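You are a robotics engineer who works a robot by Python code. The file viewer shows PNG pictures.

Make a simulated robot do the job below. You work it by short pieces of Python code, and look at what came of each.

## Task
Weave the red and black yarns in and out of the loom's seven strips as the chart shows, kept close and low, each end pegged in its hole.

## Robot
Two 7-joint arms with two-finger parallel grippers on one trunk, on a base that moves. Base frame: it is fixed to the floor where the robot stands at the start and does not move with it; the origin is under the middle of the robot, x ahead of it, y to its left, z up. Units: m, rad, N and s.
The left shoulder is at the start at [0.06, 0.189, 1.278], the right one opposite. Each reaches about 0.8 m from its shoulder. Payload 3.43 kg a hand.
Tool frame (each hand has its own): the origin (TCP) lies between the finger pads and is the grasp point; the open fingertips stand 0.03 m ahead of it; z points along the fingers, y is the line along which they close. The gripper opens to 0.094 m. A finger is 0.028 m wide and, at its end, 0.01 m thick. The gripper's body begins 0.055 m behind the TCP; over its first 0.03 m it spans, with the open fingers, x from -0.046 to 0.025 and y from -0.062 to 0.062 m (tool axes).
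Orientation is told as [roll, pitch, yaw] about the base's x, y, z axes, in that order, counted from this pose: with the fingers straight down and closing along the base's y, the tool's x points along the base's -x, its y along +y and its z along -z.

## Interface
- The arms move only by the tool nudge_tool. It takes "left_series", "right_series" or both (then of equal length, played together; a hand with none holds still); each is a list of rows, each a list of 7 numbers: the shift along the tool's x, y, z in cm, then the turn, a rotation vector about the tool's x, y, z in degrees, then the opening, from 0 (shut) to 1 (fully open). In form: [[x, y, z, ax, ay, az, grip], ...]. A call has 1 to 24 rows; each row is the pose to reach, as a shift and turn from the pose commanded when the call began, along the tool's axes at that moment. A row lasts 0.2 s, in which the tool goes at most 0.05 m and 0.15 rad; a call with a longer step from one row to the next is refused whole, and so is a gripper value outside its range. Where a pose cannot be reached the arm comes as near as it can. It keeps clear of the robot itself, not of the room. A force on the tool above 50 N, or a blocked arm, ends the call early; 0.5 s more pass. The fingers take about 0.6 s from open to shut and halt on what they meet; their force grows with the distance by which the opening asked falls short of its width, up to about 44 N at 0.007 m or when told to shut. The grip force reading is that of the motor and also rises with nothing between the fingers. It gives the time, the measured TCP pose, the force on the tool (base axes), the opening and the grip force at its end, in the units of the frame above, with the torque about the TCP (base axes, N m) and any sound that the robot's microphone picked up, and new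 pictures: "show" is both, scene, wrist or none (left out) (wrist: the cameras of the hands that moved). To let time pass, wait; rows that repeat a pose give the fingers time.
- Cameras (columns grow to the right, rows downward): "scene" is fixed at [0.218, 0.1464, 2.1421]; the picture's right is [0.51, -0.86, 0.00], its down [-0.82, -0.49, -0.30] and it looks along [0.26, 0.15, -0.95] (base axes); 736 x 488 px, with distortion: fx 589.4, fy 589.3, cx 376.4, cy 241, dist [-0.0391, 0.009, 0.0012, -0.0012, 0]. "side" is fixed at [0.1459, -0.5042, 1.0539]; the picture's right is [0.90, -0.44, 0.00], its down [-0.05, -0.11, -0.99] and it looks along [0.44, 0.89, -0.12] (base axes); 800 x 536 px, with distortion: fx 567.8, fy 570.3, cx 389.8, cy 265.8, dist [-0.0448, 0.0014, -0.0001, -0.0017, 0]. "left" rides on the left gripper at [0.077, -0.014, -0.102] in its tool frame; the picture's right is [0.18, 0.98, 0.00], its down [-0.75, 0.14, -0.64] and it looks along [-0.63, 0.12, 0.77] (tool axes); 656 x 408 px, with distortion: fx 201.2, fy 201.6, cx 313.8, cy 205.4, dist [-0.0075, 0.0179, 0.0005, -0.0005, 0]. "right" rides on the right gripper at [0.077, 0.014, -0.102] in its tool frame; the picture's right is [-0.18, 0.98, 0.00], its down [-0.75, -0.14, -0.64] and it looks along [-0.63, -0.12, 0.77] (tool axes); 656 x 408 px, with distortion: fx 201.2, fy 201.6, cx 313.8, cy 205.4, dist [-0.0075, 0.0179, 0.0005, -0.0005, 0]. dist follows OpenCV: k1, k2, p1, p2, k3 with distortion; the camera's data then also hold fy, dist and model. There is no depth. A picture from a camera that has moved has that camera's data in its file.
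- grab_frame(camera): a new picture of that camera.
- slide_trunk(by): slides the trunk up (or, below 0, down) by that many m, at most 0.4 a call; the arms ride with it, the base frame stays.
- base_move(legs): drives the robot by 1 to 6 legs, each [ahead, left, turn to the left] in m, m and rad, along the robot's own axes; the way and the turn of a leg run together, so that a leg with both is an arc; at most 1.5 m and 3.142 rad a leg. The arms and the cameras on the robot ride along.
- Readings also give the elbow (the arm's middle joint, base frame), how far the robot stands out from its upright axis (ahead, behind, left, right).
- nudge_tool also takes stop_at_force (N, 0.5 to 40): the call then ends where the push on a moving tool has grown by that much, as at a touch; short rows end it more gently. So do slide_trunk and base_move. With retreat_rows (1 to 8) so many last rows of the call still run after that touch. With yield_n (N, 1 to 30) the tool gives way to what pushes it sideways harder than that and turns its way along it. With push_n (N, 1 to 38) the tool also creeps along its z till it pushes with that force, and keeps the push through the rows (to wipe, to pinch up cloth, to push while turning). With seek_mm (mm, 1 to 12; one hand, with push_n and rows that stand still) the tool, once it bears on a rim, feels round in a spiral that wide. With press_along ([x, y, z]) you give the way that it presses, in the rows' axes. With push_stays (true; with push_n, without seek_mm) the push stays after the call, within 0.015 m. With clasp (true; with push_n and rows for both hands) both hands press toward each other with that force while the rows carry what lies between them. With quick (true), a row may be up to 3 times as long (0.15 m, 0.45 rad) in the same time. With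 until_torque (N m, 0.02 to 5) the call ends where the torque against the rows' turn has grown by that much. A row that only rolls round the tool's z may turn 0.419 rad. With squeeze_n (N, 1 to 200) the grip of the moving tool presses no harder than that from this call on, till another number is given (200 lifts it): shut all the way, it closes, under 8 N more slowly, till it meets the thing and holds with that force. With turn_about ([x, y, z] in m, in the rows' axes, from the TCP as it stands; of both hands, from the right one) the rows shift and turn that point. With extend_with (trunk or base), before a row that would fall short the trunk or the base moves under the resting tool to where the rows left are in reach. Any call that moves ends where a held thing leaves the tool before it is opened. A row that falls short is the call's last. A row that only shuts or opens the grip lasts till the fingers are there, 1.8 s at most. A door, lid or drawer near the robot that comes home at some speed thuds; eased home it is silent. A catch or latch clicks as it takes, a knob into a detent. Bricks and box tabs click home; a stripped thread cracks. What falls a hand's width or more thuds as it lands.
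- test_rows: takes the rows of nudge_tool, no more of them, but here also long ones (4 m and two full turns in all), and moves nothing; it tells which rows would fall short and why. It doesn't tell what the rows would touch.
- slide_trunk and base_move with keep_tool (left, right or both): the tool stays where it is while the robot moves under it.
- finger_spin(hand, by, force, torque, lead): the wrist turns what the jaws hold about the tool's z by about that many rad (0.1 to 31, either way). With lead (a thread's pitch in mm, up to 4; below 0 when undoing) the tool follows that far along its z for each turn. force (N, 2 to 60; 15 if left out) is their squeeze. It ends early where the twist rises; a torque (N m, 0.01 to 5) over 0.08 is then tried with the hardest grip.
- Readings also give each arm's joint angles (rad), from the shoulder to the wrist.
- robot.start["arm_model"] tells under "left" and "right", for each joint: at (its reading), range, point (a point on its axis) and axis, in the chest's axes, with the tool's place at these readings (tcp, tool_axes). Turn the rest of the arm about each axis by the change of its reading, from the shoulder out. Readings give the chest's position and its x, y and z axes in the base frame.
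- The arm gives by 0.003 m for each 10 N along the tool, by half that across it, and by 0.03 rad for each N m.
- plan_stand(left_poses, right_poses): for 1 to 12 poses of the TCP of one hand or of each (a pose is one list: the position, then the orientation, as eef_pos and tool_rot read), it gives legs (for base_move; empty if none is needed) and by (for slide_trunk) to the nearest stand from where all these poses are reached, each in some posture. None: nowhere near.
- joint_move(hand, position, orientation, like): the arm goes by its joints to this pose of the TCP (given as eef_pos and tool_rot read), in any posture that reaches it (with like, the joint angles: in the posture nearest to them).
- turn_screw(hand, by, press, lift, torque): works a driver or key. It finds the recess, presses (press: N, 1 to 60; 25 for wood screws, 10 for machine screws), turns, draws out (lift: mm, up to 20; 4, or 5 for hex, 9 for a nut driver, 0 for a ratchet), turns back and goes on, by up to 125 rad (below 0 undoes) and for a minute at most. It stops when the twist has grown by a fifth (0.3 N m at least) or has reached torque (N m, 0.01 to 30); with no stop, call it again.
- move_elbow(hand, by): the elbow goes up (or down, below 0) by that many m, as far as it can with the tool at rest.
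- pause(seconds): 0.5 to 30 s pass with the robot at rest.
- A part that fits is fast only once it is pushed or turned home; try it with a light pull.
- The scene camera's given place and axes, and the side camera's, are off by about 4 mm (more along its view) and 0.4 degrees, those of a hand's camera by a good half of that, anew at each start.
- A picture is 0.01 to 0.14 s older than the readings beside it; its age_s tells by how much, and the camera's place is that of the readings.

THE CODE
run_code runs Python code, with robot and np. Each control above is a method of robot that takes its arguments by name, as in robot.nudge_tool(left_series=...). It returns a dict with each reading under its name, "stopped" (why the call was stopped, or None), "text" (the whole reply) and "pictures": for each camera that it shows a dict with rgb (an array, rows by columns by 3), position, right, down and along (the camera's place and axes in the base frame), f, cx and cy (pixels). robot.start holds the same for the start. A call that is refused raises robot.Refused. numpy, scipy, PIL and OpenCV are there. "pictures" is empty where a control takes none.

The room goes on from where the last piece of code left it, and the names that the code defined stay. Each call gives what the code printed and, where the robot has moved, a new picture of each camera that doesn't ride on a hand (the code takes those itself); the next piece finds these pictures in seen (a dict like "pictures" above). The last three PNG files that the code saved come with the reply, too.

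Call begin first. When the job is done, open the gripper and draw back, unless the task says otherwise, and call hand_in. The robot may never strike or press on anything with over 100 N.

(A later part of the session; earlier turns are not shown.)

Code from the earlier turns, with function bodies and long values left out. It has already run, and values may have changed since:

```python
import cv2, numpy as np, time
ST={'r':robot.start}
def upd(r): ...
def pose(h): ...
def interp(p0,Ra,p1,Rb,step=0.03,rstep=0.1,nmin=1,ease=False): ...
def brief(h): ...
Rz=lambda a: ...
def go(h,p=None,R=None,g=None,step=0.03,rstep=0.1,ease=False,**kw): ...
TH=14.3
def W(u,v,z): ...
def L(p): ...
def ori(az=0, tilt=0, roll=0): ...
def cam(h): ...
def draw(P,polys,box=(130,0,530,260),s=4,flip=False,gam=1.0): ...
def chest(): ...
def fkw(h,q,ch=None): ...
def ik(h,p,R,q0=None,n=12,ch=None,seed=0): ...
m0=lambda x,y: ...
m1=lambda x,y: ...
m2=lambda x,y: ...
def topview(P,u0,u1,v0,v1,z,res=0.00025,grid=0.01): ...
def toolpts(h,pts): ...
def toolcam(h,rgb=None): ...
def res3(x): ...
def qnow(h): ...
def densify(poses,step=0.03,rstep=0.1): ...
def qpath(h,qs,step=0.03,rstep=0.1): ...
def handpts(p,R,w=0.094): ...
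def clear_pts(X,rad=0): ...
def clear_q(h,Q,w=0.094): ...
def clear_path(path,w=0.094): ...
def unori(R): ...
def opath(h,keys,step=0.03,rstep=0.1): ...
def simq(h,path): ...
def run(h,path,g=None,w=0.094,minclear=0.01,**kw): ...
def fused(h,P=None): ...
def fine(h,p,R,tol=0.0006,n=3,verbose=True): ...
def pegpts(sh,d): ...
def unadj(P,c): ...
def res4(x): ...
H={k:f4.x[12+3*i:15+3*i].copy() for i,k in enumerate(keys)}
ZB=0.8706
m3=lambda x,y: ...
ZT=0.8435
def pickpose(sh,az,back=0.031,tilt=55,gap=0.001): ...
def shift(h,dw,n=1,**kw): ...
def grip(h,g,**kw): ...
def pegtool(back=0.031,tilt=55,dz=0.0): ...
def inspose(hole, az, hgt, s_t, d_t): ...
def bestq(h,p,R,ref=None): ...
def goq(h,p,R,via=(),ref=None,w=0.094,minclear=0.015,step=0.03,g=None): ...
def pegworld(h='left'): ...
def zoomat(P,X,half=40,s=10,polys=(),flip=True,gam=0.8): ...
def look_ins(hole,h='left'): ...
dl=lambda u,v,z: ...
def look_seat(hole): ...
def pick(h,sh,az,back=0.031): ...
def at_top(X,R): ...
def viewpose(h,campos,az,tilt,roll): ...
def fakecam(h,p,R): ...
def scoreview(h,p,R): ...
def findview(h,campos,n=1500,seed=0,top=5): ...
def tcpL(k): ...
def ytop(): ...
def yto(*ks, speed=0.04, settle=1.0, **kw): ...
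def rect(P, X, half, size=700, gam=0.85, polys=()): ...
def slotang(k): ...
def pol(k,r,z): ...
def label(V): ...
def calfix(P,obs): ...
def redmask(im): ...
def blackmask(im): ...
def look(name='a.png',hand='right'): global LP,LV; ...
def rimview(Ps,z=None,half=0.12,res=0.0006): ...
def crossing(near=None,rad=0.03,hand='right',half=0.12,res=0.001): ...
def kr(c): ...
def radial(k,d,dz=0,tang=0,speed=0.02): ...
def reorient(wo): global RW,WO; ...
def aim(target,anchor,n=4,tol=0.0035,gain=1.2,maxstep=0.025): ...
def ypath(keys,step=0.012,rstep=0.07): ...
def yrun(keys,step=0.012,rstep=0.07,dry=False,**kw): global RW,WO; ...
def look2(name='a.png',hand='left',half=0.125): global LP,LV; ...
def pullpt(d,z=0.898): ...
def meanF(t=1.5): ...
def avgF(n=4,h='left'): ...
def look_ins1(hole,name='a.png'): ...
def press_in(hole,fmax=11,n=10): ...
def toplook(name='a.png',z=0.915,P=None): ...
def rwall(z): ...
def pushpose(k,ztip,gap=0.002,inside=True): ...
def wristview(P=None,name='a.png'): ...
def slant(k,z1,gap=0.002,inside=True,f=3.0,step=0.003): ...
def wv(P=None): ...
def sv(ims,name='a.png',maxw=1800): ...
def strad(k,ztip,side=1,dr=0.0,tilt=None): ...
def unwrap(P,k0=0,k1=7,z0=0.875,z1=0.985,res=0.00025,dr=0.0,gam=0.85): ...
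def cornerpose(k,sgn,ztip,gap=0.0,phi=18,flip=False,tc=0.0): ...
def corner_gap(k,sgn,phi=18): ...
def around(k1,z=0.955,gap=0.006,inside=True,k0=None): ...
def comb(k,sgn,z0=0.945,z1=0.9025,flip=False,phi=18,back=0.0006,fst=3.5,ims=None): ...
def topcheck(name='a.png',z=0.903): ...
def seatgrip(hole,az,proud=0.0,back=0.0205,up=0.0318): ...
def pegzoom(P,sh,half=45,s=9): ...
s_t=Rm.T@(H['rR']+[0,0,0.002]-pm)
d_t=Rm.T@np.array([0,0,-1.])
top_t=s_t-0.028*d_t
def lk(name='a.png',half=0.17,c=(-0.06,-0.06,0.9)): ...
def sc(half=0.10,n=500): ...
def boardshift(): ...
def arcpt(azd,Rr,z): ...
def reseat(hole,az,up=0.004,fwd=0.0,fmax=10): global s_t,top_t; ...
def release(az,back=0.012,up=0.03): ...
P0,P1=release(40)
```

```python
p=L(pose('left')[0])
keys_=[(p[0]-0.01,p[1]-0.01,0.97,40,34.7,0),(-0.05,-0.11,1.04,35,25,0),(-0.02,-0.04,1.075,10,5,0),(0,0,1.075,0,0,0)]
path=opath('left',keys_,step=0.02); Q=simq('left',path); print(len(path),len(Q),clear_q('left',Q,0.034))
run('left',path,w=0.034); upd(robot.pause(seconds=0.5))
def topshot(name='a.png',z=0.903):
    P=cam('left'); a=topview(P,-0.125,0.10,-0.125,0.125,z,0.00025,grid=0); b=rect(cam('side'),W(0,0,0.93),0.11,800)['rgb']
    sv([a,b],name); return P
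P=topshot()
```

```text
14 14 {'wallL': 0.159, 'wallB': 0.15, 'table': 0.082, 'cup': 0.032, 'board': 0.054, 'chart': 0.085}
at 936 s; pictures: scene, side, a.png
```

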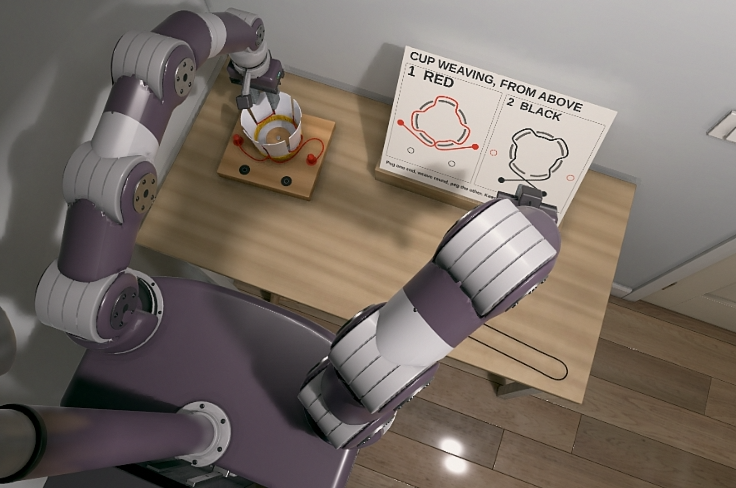

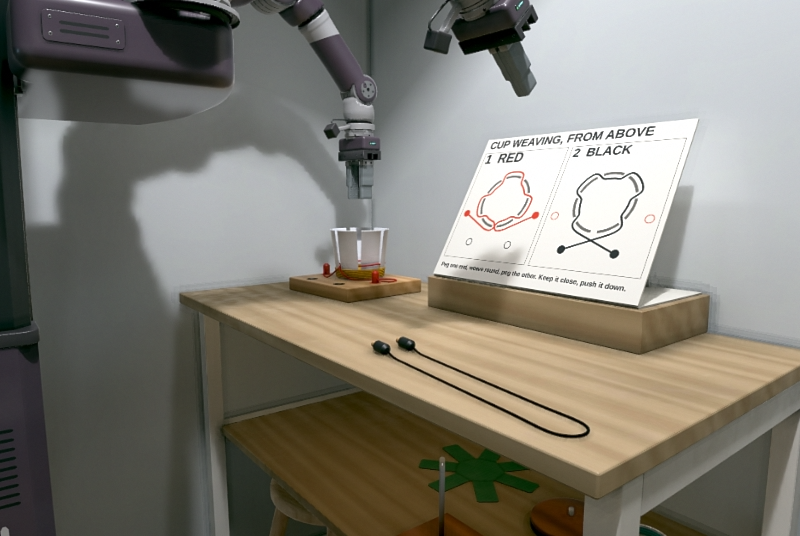

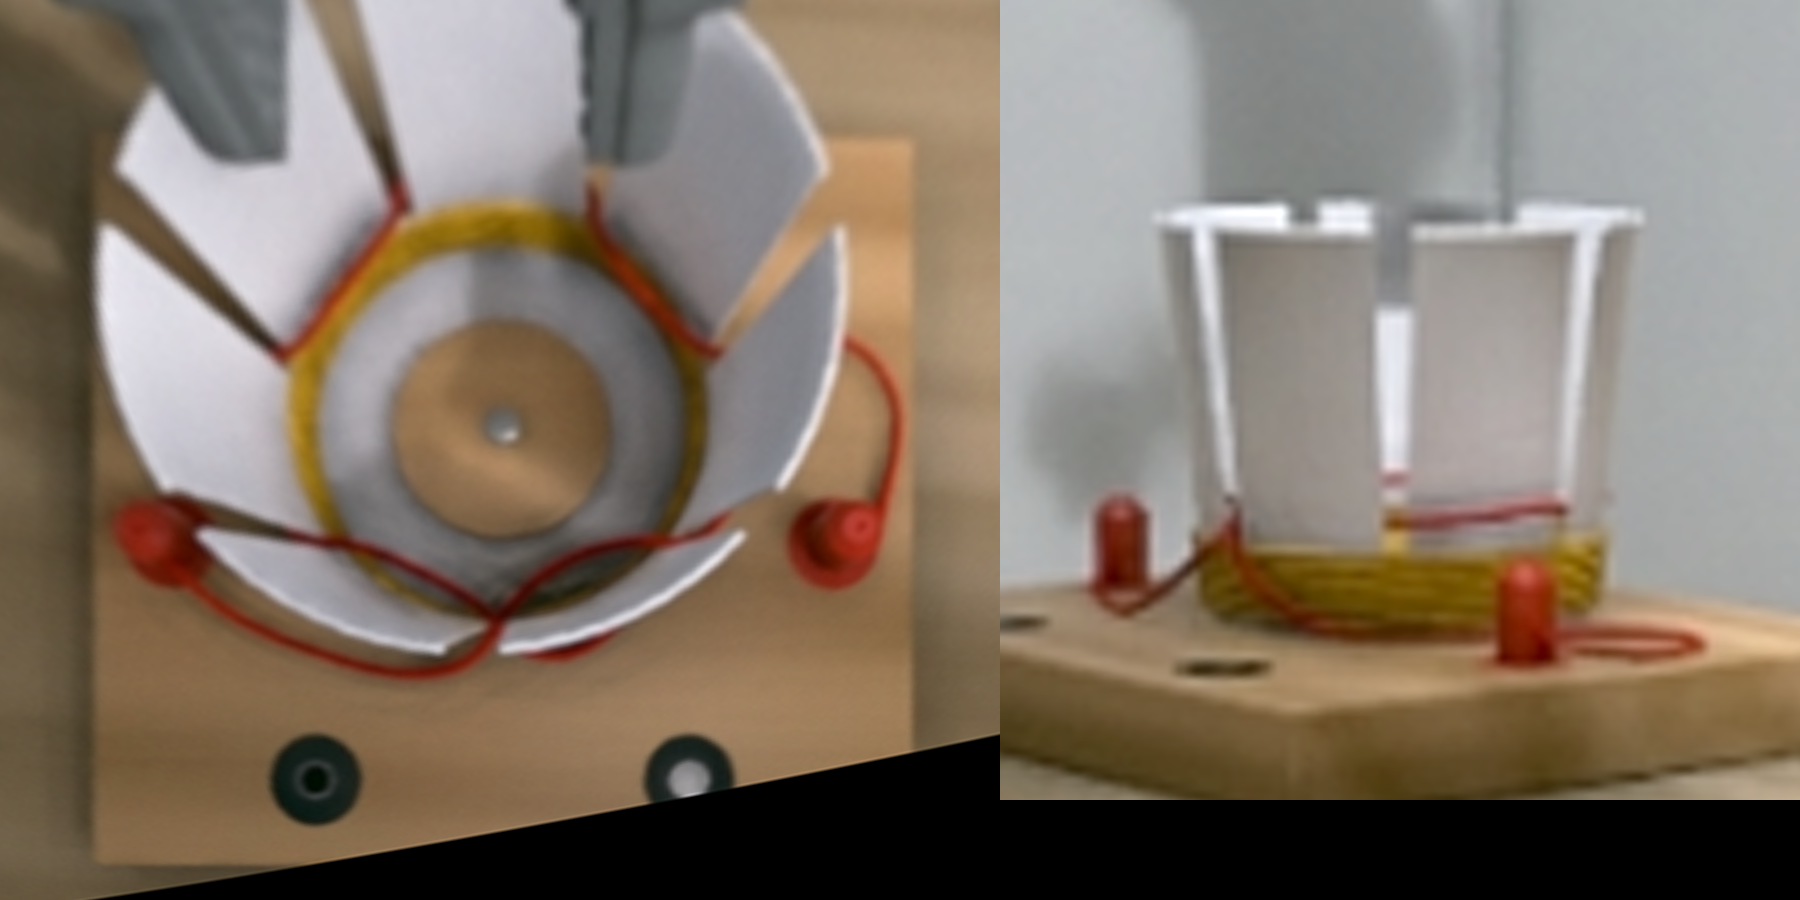

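```python
go('left',W(-0.12,0.06,1.12),ori(0,0,0),step=0.03)
pv,Rv=W(-0.28,-0.44,0.99),ori(81,0,0)
S=ik('right',pv,Rv,n=8); print([np.round(s,2) for s in S]); print(qnow('right'))
q=bestq('right',pv,Rv); path,Q=qpath('right',[q]); print(len(path),clear_q('right',Q[::4]))
for p,R in path[::3]: print(np.round(L(p),3),np.round(unori(R),0))
for pl in (W(-0.187,-0.125,0.877),W(-0.26,-0.455,0.877)): print([np.round(s,2) for s in ik('right',pl,ori(85,0,0),q0=q)])
```

```text
[array([ 0.22,  0.47,  1.13,  1.54,  1.61, -0.  ,  2.97]), array([ 0.22,  0.92,  0.4 ,  2.04,  0.01, -0.22, -1.7 ])]
[ 0.548  0.353  0.365  2.108 -0.887 -0.555  0.346]
18 {'wallL': 0.555, 'wallB': 0.273, 'table': 0.122, 'cup': 0.396, 'board': 0.35, 'chart': 0.159}
[-0.142 -0.535  1.2  ] [-1. 43. -5.]
[-0.154 -0.522  1.152] [ -2.  35. -21.]
[-0.173 -0.506  1.108] [ -3.  28. -36.]
[-0.198 -0.487  1.066] [ -3.  20. -51.]
[-0.23  -0.467  1.03 ] [ -4.  11. -65.]
[-0.263 -0.449  1.002] [ -4.   4. -79.]
[array([-0.67,  1.38,  0.4 ,  1.04, -0.01,  0.32, -0.87])]
[array([ 0.25,  1.29,  0.4 ,  1.64,  0.01, -0.19, -1.81])]
at 937 s; pictures: scene, side
```

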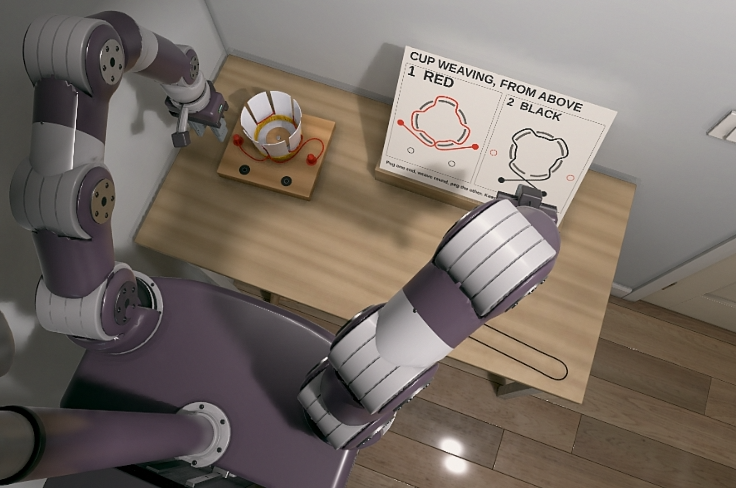

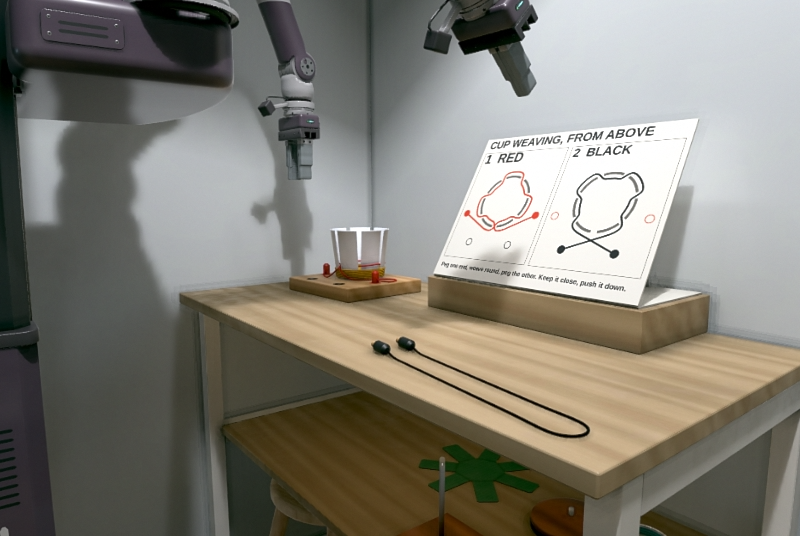

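```python
grip('right',0.33,squeeze_n=200)
run('right',path,w=0.034); go('right',W(-0.28,-0.44,0.94),Rv,step=0.015); upd(robot.pause(seconds=0.5)); brief('right')
P=cam('right'); a=topview(P,-0.33,-0.22,-0.53,-0.40,ZT+0.0075,0.000125); sv((255*(a/255.)**0.7).astype(np.uint8))
```

```text
right t 944.3 pos [0.4913 0.1862 0.9406] rot [-0.001  0.002  1.661] F [-0.1, 0.3, -0.3] w 0.0309 gf 0.0 q [0.223, 0.581, 1.295, 1.262, -0.368, 0.002, -1.333] stop None
at 944 s; pictures: scene, side, a.png
```

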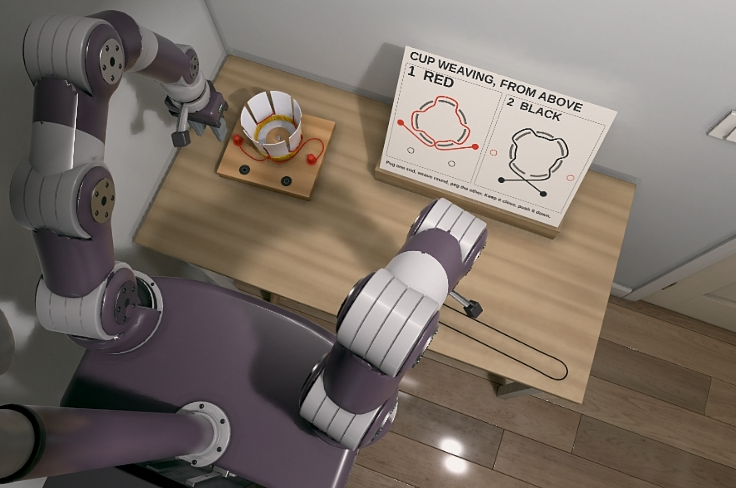

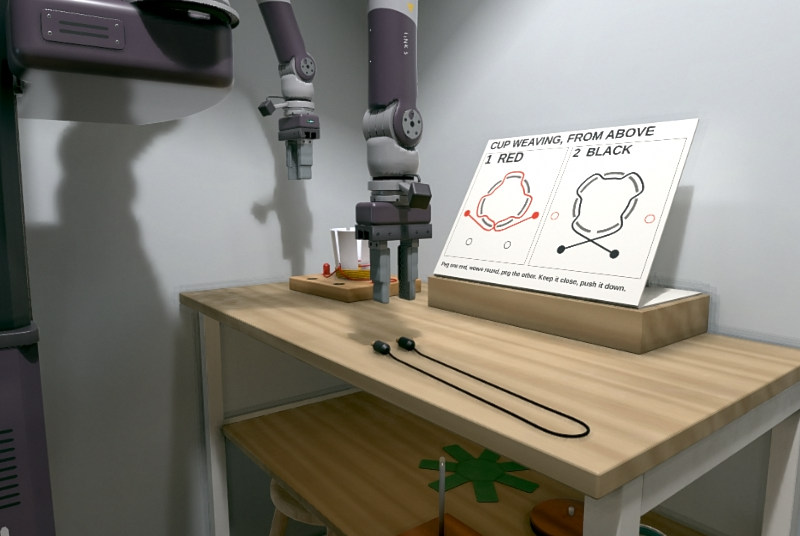

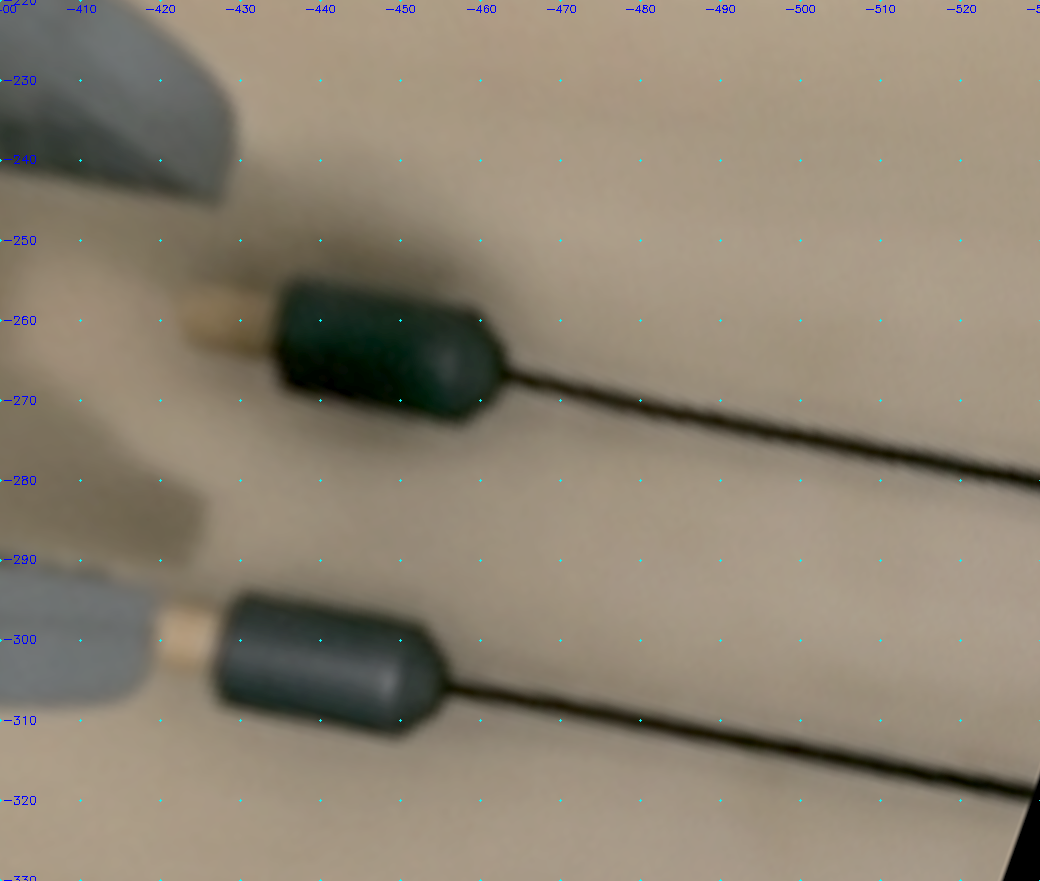

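```python
def rpick_pose(sh,az,tilt=12,gap=0.0015):
    t=np.radians(tilt); d=Rz(TH+az)@np.array([1.,0,0]); R=ori(az,tilt,0)
    corner=np.array(sh)-d*0.025; corner[2]=ZT+gap
    return corner-R@np.array([0.014,0,0.029]),R
shA=W(-0.2612,-0.4352,ZT+0.0075); shB=W(-0.301,-0.428,ZT+0.0075)
pA,RA=rpick_pose(shA,79); print(L(pA))
q0=qnow('right'); q1=q0.copy(); q1[5]=-0.25
S=ik('right',pA+[0,0,0.04],RA,n=10); print([np.round(s,2) for s in S])
q2=min([s for s in S if s[5]<0],key=lambda s:np.abs(s-q1)[4:].sum())
path,Q=qpath('right',[q1,q2],step=0.015,rstep=0.05); print(len(path),clear_q('right',Q[::4],0.034),np.round(q2,2))
for p,R in path[::2]: print(np.round(L(p),3),np.round(unori(R),0))
```

```text
[-0.2645 -0.4522  0.8763]
[array([0.39, 1.18, 0.4 , 1.74, 2.12, 0.24, 2.31]), array([ 0.39,  1.18,  0.4 ,  1.74, -1.02, -0.24, -0.83]), array([ 0.39,  0.78,  1.17,  1.15,  1.14,  0.22, -2.97])]
11 {'wallL': 0.556, 'wallB': 0.339, 'table': 0.046, 'cup': 0.377, 'board': 0.328, 'chart': 0.146} [ 0.39  1.18  0.4   1.74 -1.02 -0.24 -0.83]
[-0.271 -0.441  0.941] [  5.   3. -76.]
[-0.253 -0.439  0.943] [  5.   8. -76.]
[-0.236 -0.438  0.946] [  5.  13. -76.]
[-0.236 -0.446  0.936] [ 28.  11. -52.]
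[-0.249 -0.45   0.925] [ 57.  10. -22.]
[-0.265 -0.452  0.916] [79. 12. -0.]
at 944 s; pictures: none, as the robot has not moved
```

```python
run('right',path,w=0.034); fine('right',pA+[0,0,0.025],RA,tol=0.001,n=3); brief('right')
P=cam('right'); a=topview(P,-0.32,-0.22,-0.52,-0.40,ZT+0.0075,0.000125); b=rect(cam('side'),pA,0.07,800)['rgb']; sv([(255*(a/255.)**0.7).astype(np.uint8),b])
```

```text
err mm [ -0.   -2.1 -14.4] deg [0.47 0.07 0.25]
  err mm [ 1.9  0.7 -2.9] deg [-0.04  0.35 -0.2 ]
  err mm [-0.5 -0.  -1.2] deg [-0.18 -0.03 -0.06]
  err mm [-0.2  0.2  0.2] deg [-0.02 -0.02  0.36]
right t 950.8 pos [0.5102 0.179  0.9014] rot [-0.001 -0.209  1.635] F [-0.6, 0.7, 0.4] w 0.0309 gf 0.1 q [0.393, 1.157, 0.552, 1.583, -1.127, -0.223, -0.731] stop None
at 951 s; pictures: scene, side, a.png
```

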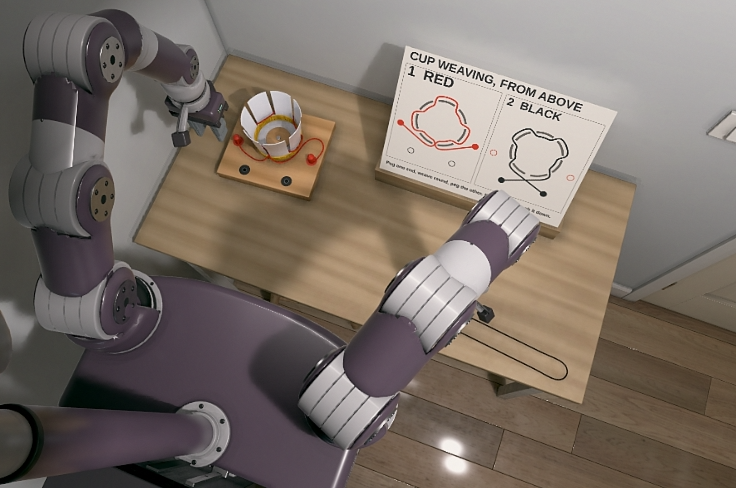

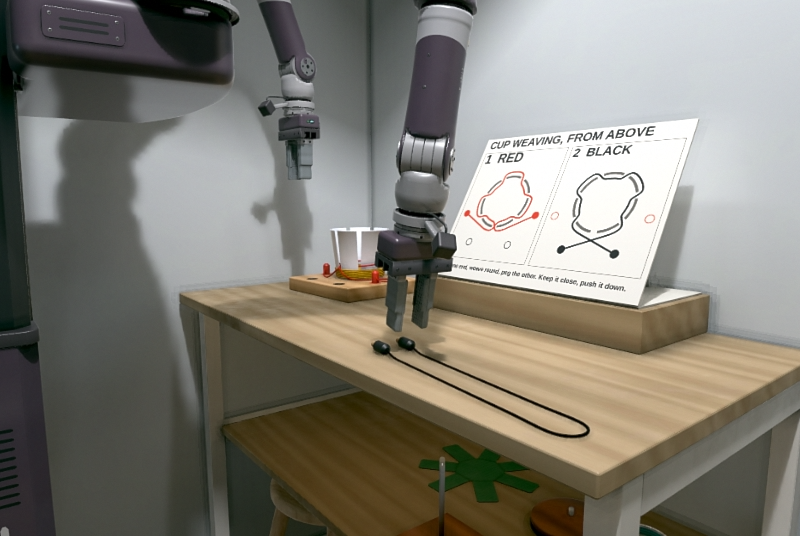

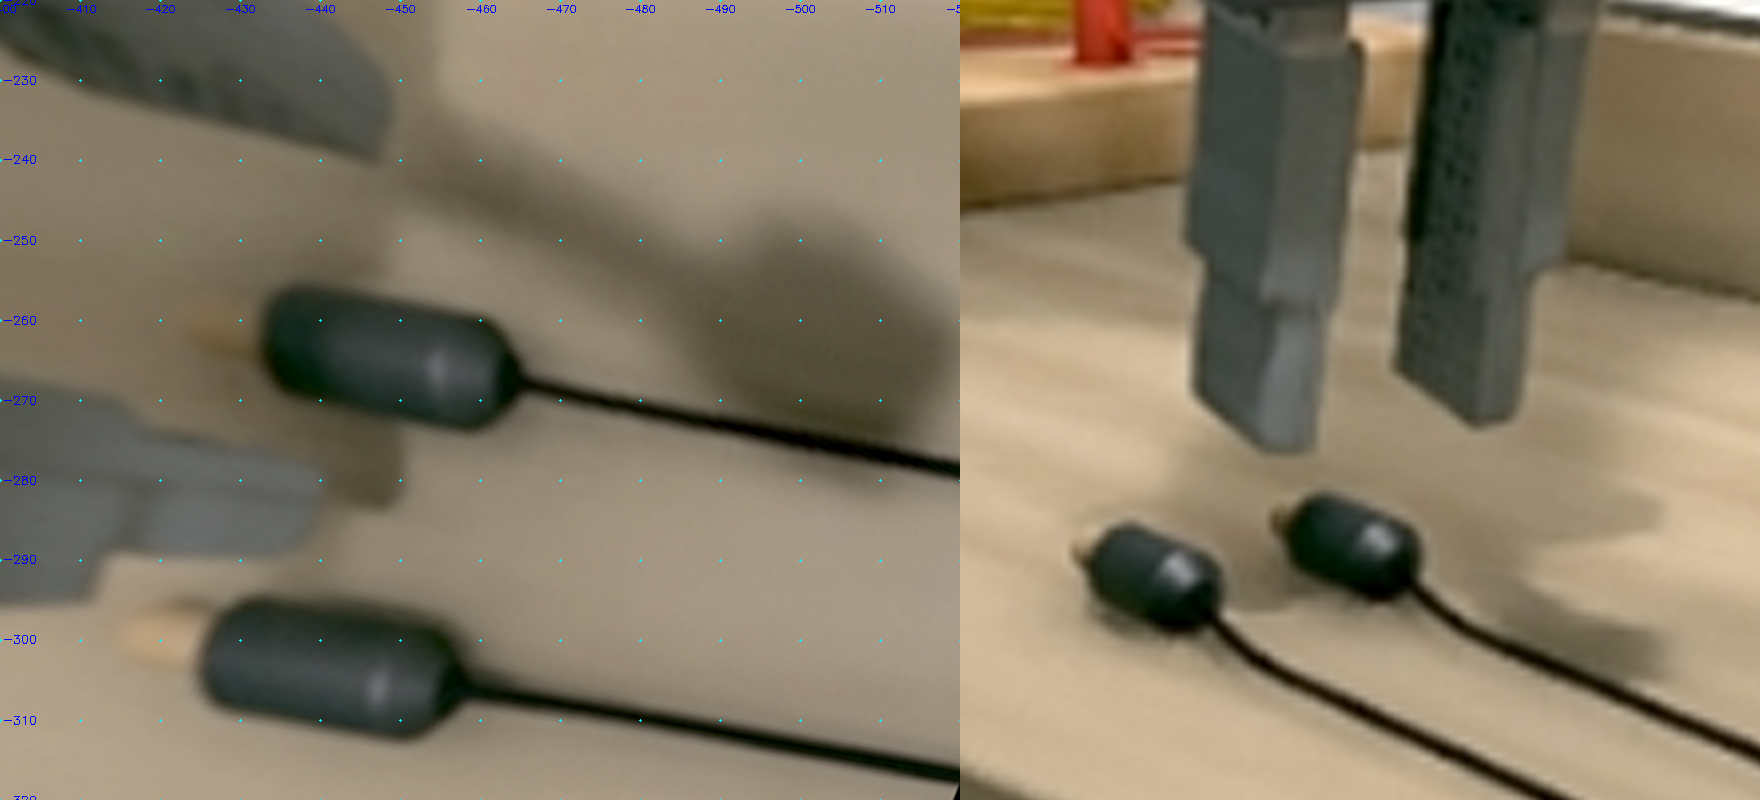

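```python
def rgrab(p):
    dz=p[2]-pose('right')[0][2]
    r=shift('right',[0,0,dz-0.001],n=14,stop_at_force=2.0); print(bool(r['stopped']),np.round(Rz(-TH)@(pose('right')[0]-p)*1000,1))
    if r['stopped']: shift('right',[0,0,0.001])
    grip('right',0.2); grip('right',0.0); upd(robot.pause(seconds=0.5)); brief('right'); z=fused('right')[0][2]
    shift('right',[0,0,0.025],n=5); upd(robot.pause(seconds=0.5)); brief('right'); return z
zA=rgrab(pA); print(zA)
sv(rect(cam('side'),pA,0.07,800)['rgb'])
```

```text
False [ 0.6 -0.5 -0.8]
right t 956.0 pos [0.5123 0.1801 0.875 ] rot [ 0.002 -0.208  1.633] F [-0.2, -0.1, 1.6] w 0.0146 gf 43.8 q [0.391, 1.265, 0.518, 1.506, -1.147, -0.222, -0.71] stop None
right t 957.9 pos [0.5103 0.1781 0.8984] rot [-0.001 -0.209  1.634] F [-0.5, -0.6, -0.6] w 0.0146 gf 43.8 q [0.398, 1.166, 0.548, 1.58, -1.134, -0.223, -0.73] stop None
0.874529324027411
at 958 s; pictures: scene, side, a.png
```

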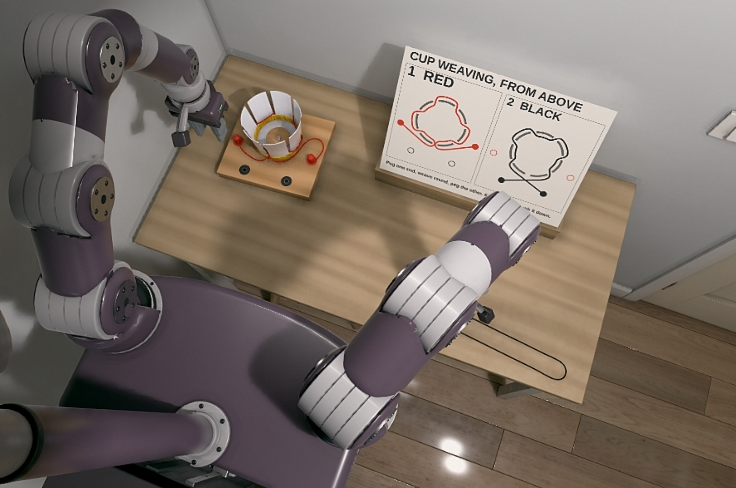

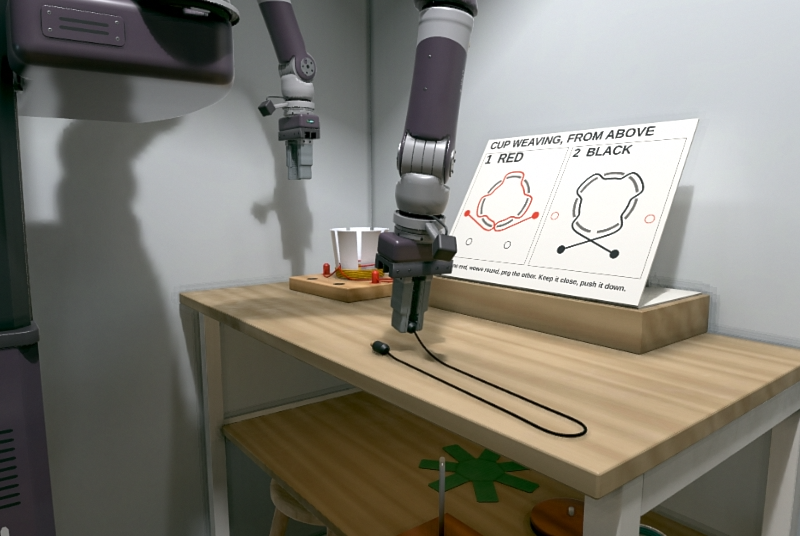

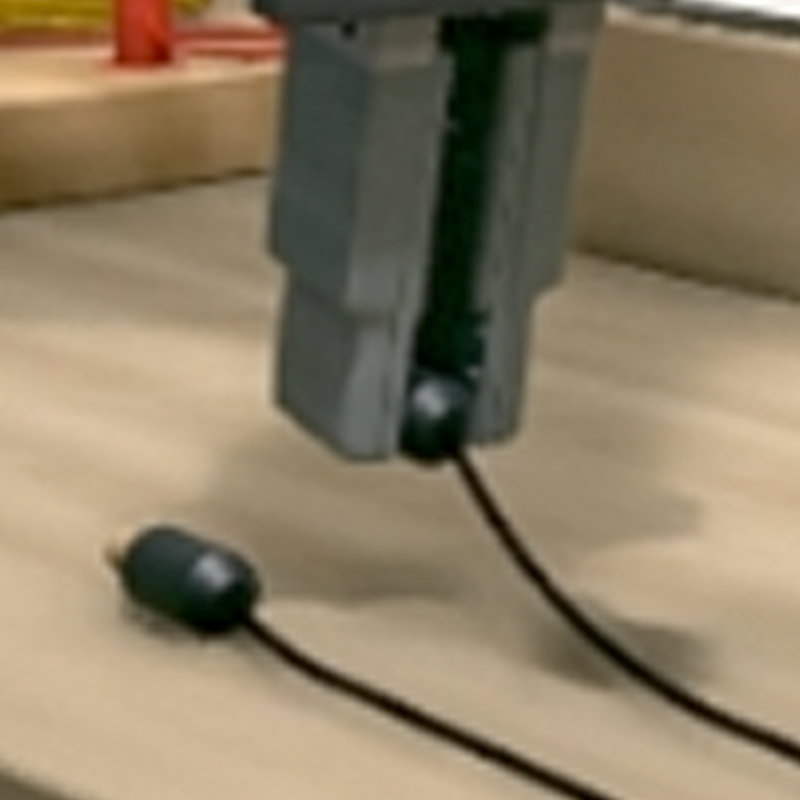

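```python
def rplace(sh,az,zc):
    p,R=rpick_pose(sh,az); p[2]=zc
    path=interp(*pose('right'),p+[0,0,0.022],R,0.012,0.05); Q=simq('right',path); print(len(path),len(Q),clear_q('right',Q,0.034)); print(np.round(Q[::8]+Q[-1:],2))
    r=run('right',path,w=0.02,minclear=0.008)
    if r['stopped']: return
    fine('right',p+[0,0,0.012],R,tol=0.001,n=2,verbose=False)
    r=shift('right',[0,0,-0.016],n=14,stop_at_force=1.8); print(bool(r['stopped']),np.round(Rz(-TH)@(pose('right')[0]-p)*1000,1),r['right_force'])
    shift('right',[0,0,0.0005]); 
    for g in (0.19,0.23,0.3): grip('right',g)
    upd(robot.pause(seconds=0.5)); shift('right',[0,0,0.04],n=8); upd(robot.pause(seconds=0.5))
rplace(W(-0.188,-0.11,ZT+0.0075),87.5,zA)
P=cam('right'); a=topview(P,-0.25,-0.13,-0.20,-0.07,ZT+0.0075,0.00015); sv((255*(a/255.)**0.7).astype(np.uint8))
```

```text
28 28 {'wallL': 0.328, 'wallB': 0.314, 'table': 0.026, 'cup': 0.095, 'board': 0.04, 'chart': 0.122}
[[ 0.35  1.25  0.4   1.68 -0.98 -0.24 -0.84]
 [ 0.02  1.25  0.4   1.68 -0.81 -0.29 -0.72]
 [-0.28  1.25  0.4   1.57 -0.94 -0.24 -0.32]
 [-0.51  1.28  0.4   1.35 -1.64 -0.18  0.59]
 [-0.58  1.3   0.4   1.23 -2.07 -0.2   1.08]]
True [ 0.2  1.3 -0.7] [0.0, 0.4, 0.4]
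at 977 s; pictures: scene, side, a.png
```

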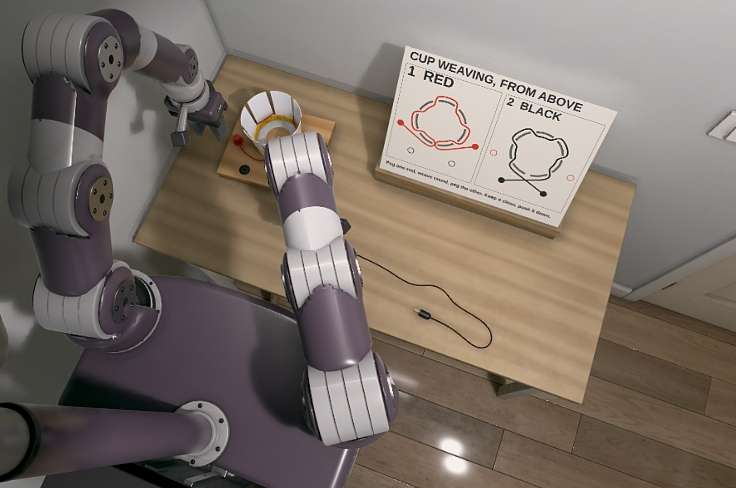

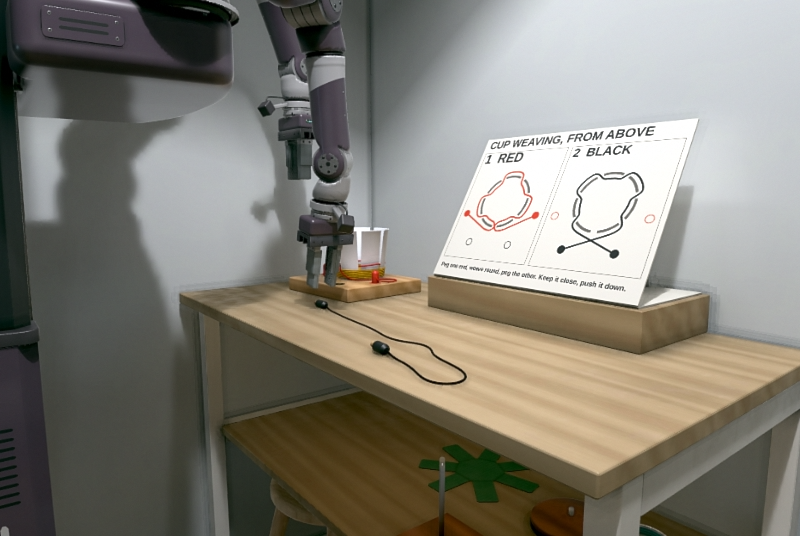

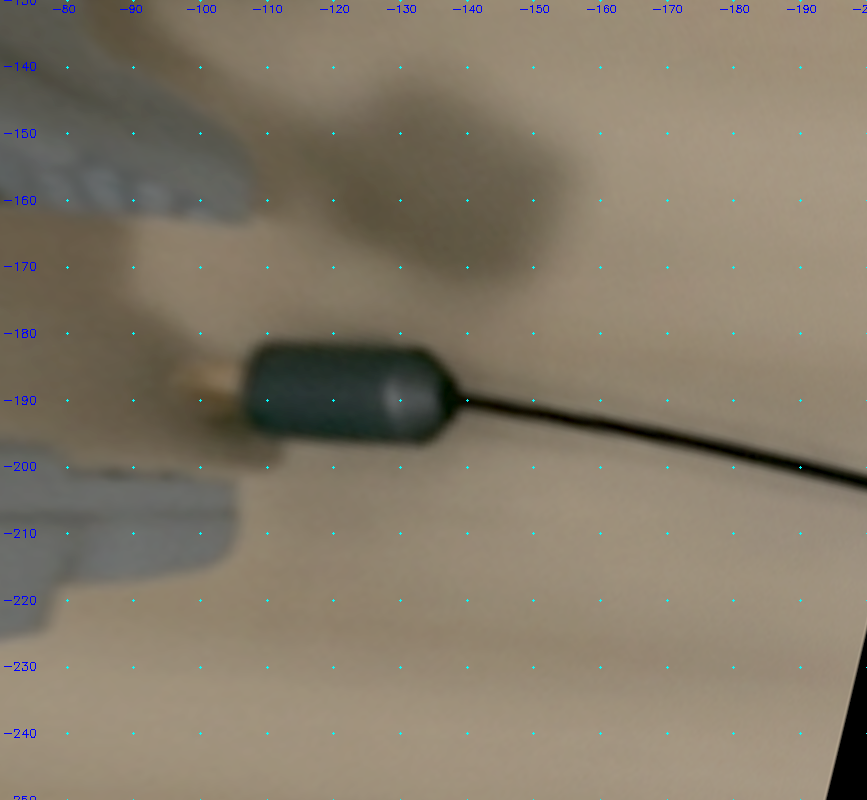

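```python
pB,RB=rpick_pose(shB,80)
path=interp(*pose('right'),pB+[0,0,0.04],RB,0.02,0.05); run('right',path,w=0.034,g=0.33); fine('right',pB+[0,0,0.025],RB,tol=0.001,n=3); brief('right')
P=cam('right'); a=topview(P,-0.35,-0.25,-0.52,-0.40,ZT+0.0075,0.000125); b=rect(cam('side'),pB,0.07,800)['rgb']; sv([(255*(a/255.)**0.7).astype(np.uint8),b])
```

```text
err mm [  2.7   0.2 -11.5] deg [-0.14  0.23 -0.23]
  err mm [ 0.2 -0.4 -3.3] deg [-0.19  0.2  -0.21]
  err mm [-0.3  0.4  0. ] deg [0.07 0.21 0.3 ]
right t 983.8 pos [0.4704 0.1764 0.9009] rot [ 0.    -0.214  1.651] F [0.3, -0.1, 0.6] w 0.0313 gf 0.0 q [0.438, 1.103, 0.695, 1.595, -0.843, -0.272, -1.089] stop None
at 984 s; pictures: scene, side, a.png
```

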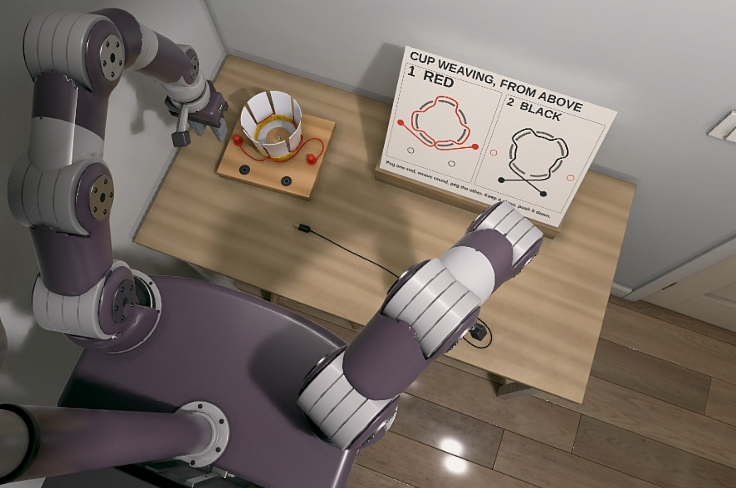

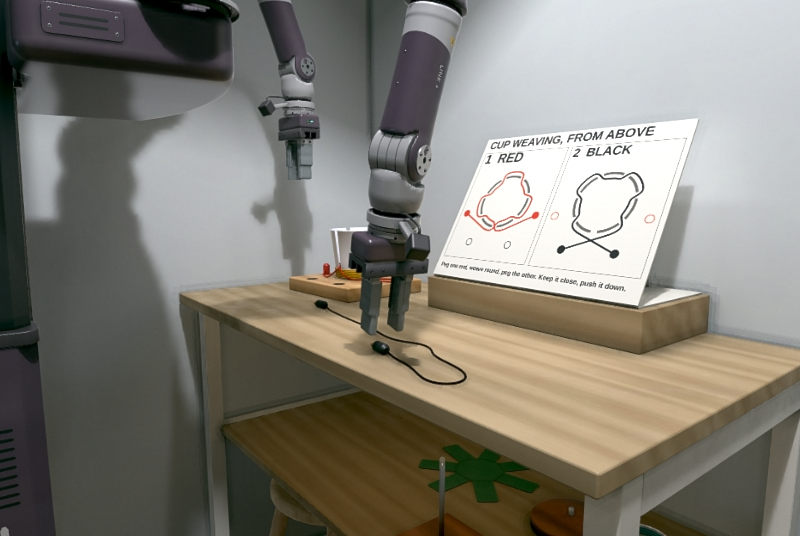

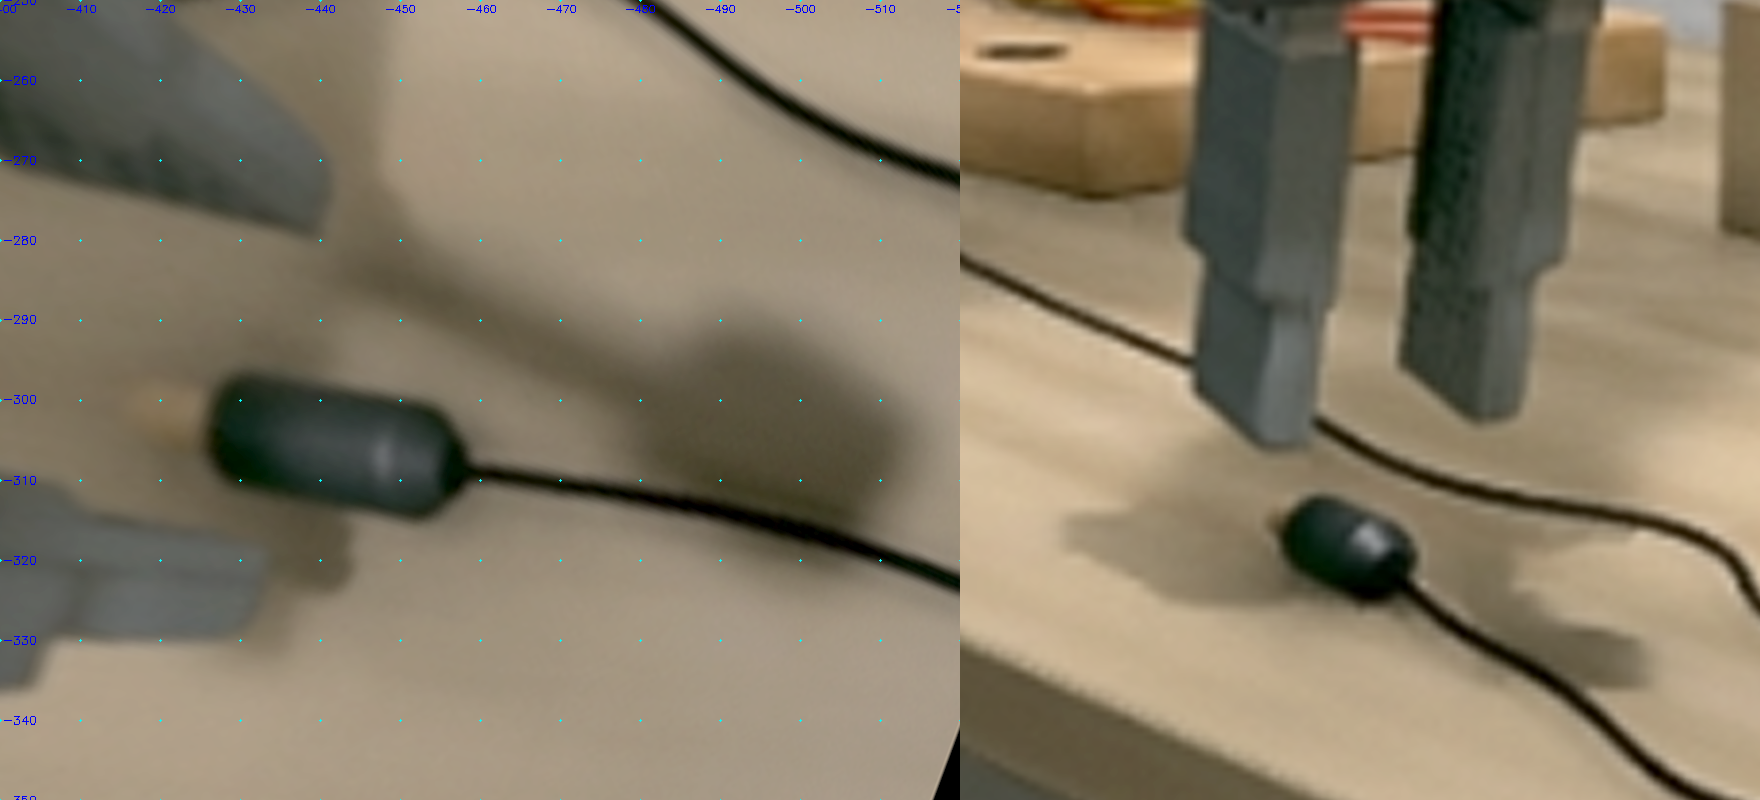

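```python
shift('right',dl(-0.002,0,0))
zB=rgrab(pB)
if 0.013<ST['r']['right_grip_width']<0.016:
    rplace(W(-0.243,-0.11,ZT+0.0075),87.5,zB)
    P=cam('right'); a=topview(P,-0.28,-0.15,-0.22,-0.07,ZT+0.0075,0.00015); sv((255*(a/255.)**0.7).astype(np.uint8))
```

```text
False [-0.2 -0.4  0.4]
right t 989.7 pos [0.4695 0.1762 0.8777] rot [-0.002 -0.206  1.653] F [-0.6, -0.1, 0.4] w 0.0139 gf 43.7 q [0.436, 1.18, 0.714, 1.501, -0.813, -0.271, -1.117] stop None
right t 991.5 pos [0.4693 0.1757 0.9003] rot [-0.002 -0.206  1.653] F [-0.6, 0.9, -1.2] w 0.0139 gf 43.9 q [0.435, 1.093, 0.724, 1.578, -0.815, -0.271, -1.114] stop None
28 28 {'wallL': 0.332, 'wallB': 0.329, 'table': 0.028, 'cup': 0.14, 'board': 0.093, 'chart': 0.168}
[[ 0.39  1.27  0.4   1.81 -0.63 -0.34 -1.27]
 [ 0.01  1.27  0.4   1.82 -0.52 -0.42 -1.03]
 [-0.33  1.26  0.4   1.74 -0.54 -0.38 -0.69]
 [-0.59  1.26  0.4   1.55 -0.79 -0.24 -0.21]
 [-0.66  1.26  0.4   1.45 -1.05 -0.19  0.12]]
True [-0.7  0.7 -1.1] [-1.3, -0.2, 0.1]
at 1010 s; pictures: scene, side, a.png
```

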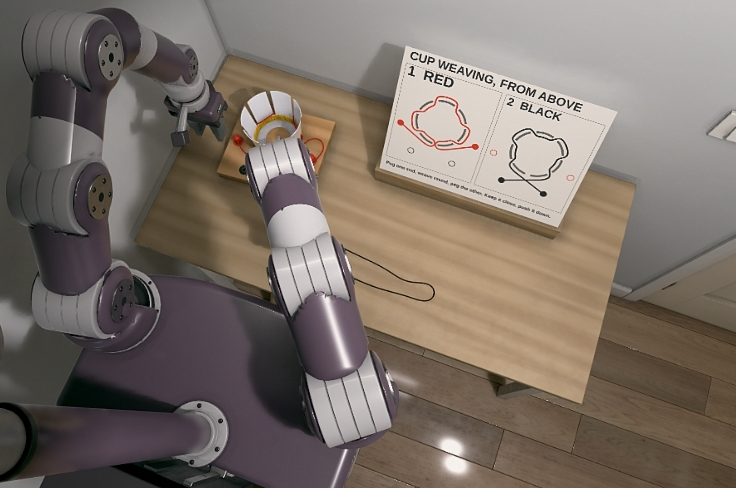

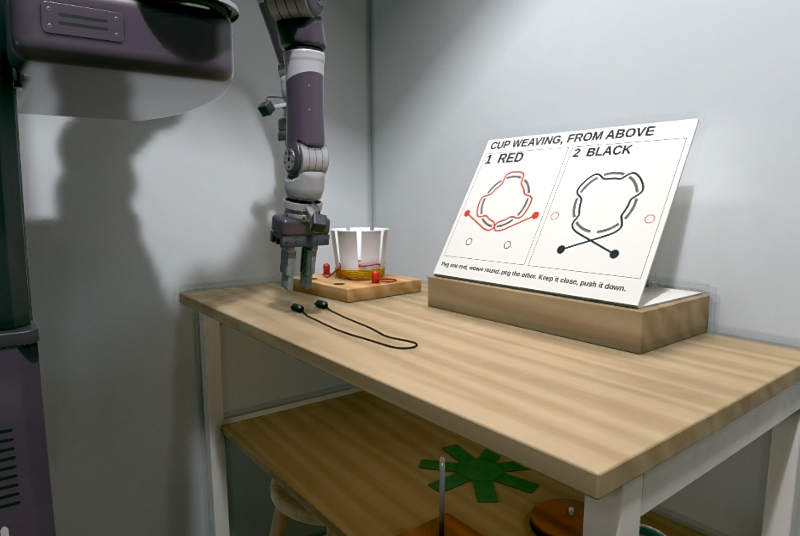

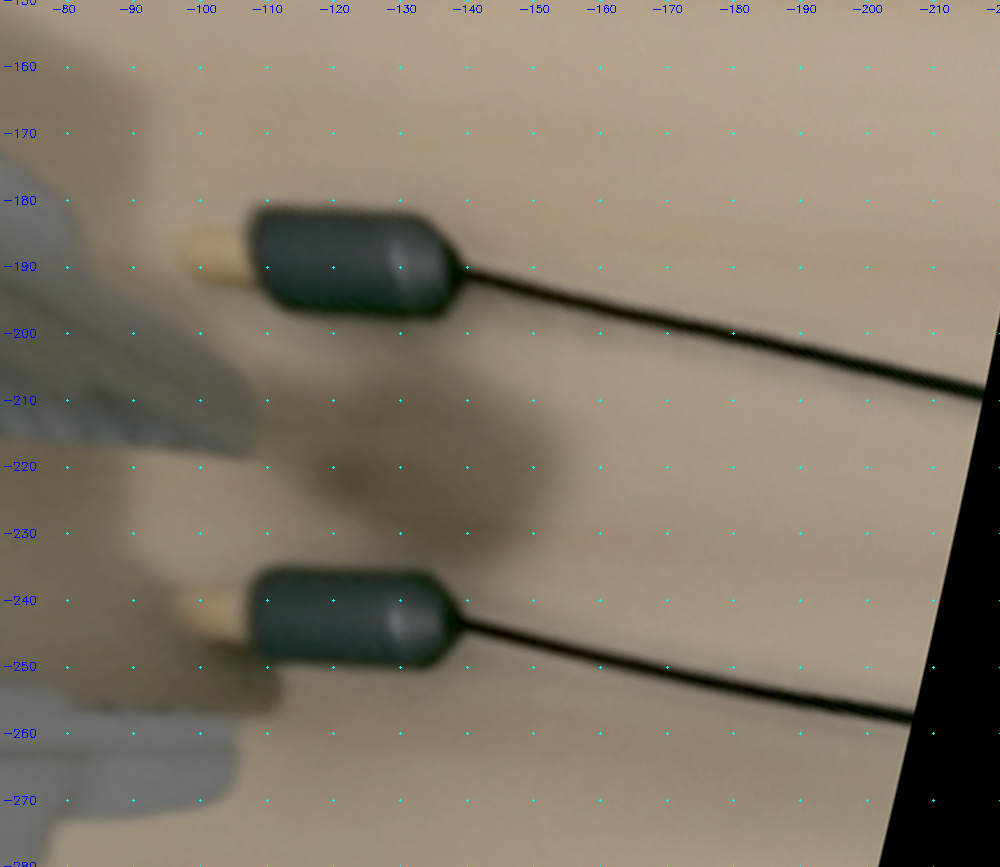

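```python
go('right',pose('right')[0]+dl(0,-0.05,0.08),step=0.025)
QPARK=np.array([0.55,0.356,0.372,2.107,-0.878,-0.562,0.332])
path,Q=qpath('right',[QPARK]); print(len(path),clear_q('right',Q[::4],0.034)); run('right',path,w=0.034); brief('right')
keys_=[(-0.2,0.03,1.06,0,10,0),(-0.11,-0.05,1.08,0,48,0),(-0.11,-0.09,1.06,40,55,-90),(-0.187,-0.14,0.97,87.5,55,-180)]
path=opath('left',keys_); Q=simq('left',path); print(len(path),len(Q),clear_q('left',Q,0.034)); print(np.round(Q[::4]+Q[-1:],2))
```

```text
18 {'wallL': 0.385, 'wallB': 0.255, 'table': 0.126, 'cup': 0.184, 'board': 0.148, 'chart': 0.146}
right t 1015.7 pos [0.6481 0.1288 1.2242] rot [-0.003 -0.787  0.256] F [-0.3, -0.5, 0.0] w 0.0279 gf 0.1 q [0.541, 0.428, 0.229, 2.203, -0.838, -0.576, 0.29] stop None
56 56 {'wallL': 0.116, 'wallB': 0.264, 'table': 0.101, 'cup': 0.078, 'board': 0.084, 'chart': 0.121}
[[ 0.18  0.62  0.4   1.8   0.02  0.27 -0.14]
 [ 0.07  0.72  0.4   2.14 -0.01 -0.45  0.  ]
 [-0.11  0.82  0.4   2.13  0.15 -0.93  0.05]
 [-0.25  0.89  0.4   2.08  0.35 -1.06  0.31]
 [-0.34  0.91  0.4   2.03  0.54 -1.04  0.62]
 [-0.42  0.93  0.4   1.96  0.75 -1.01  0.9 ]
 [-0.49  0.96  0.4   1.88  0.96 -0.97  1.14]
 [-0.55  0.98  0.4   1.79  1.18 -0.95  1.35]
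 [-0.59  1.02  0.4   1.68  1.4  -0.95  1.54]
 [-0.64  1.08  0.4   1.56  1.64 -0.96  1.75]
 [-0.68  1.15  0.4   1.42  1.86 -1.    1.96]
 [-0.7   1.22  0.4   1.28  2.06 -1.06  2.17]
 [-0.72  1.3   0.4   1.12  2.23 -1.13  2.41]
 [-0.72  1.39  0.4   0.96  2.39 -1.23  2.66]
 [-0.72  1.44  0.4   0.86  2.46 -1.28  2.81]]
at 1016 s; pictures: scene, side
```

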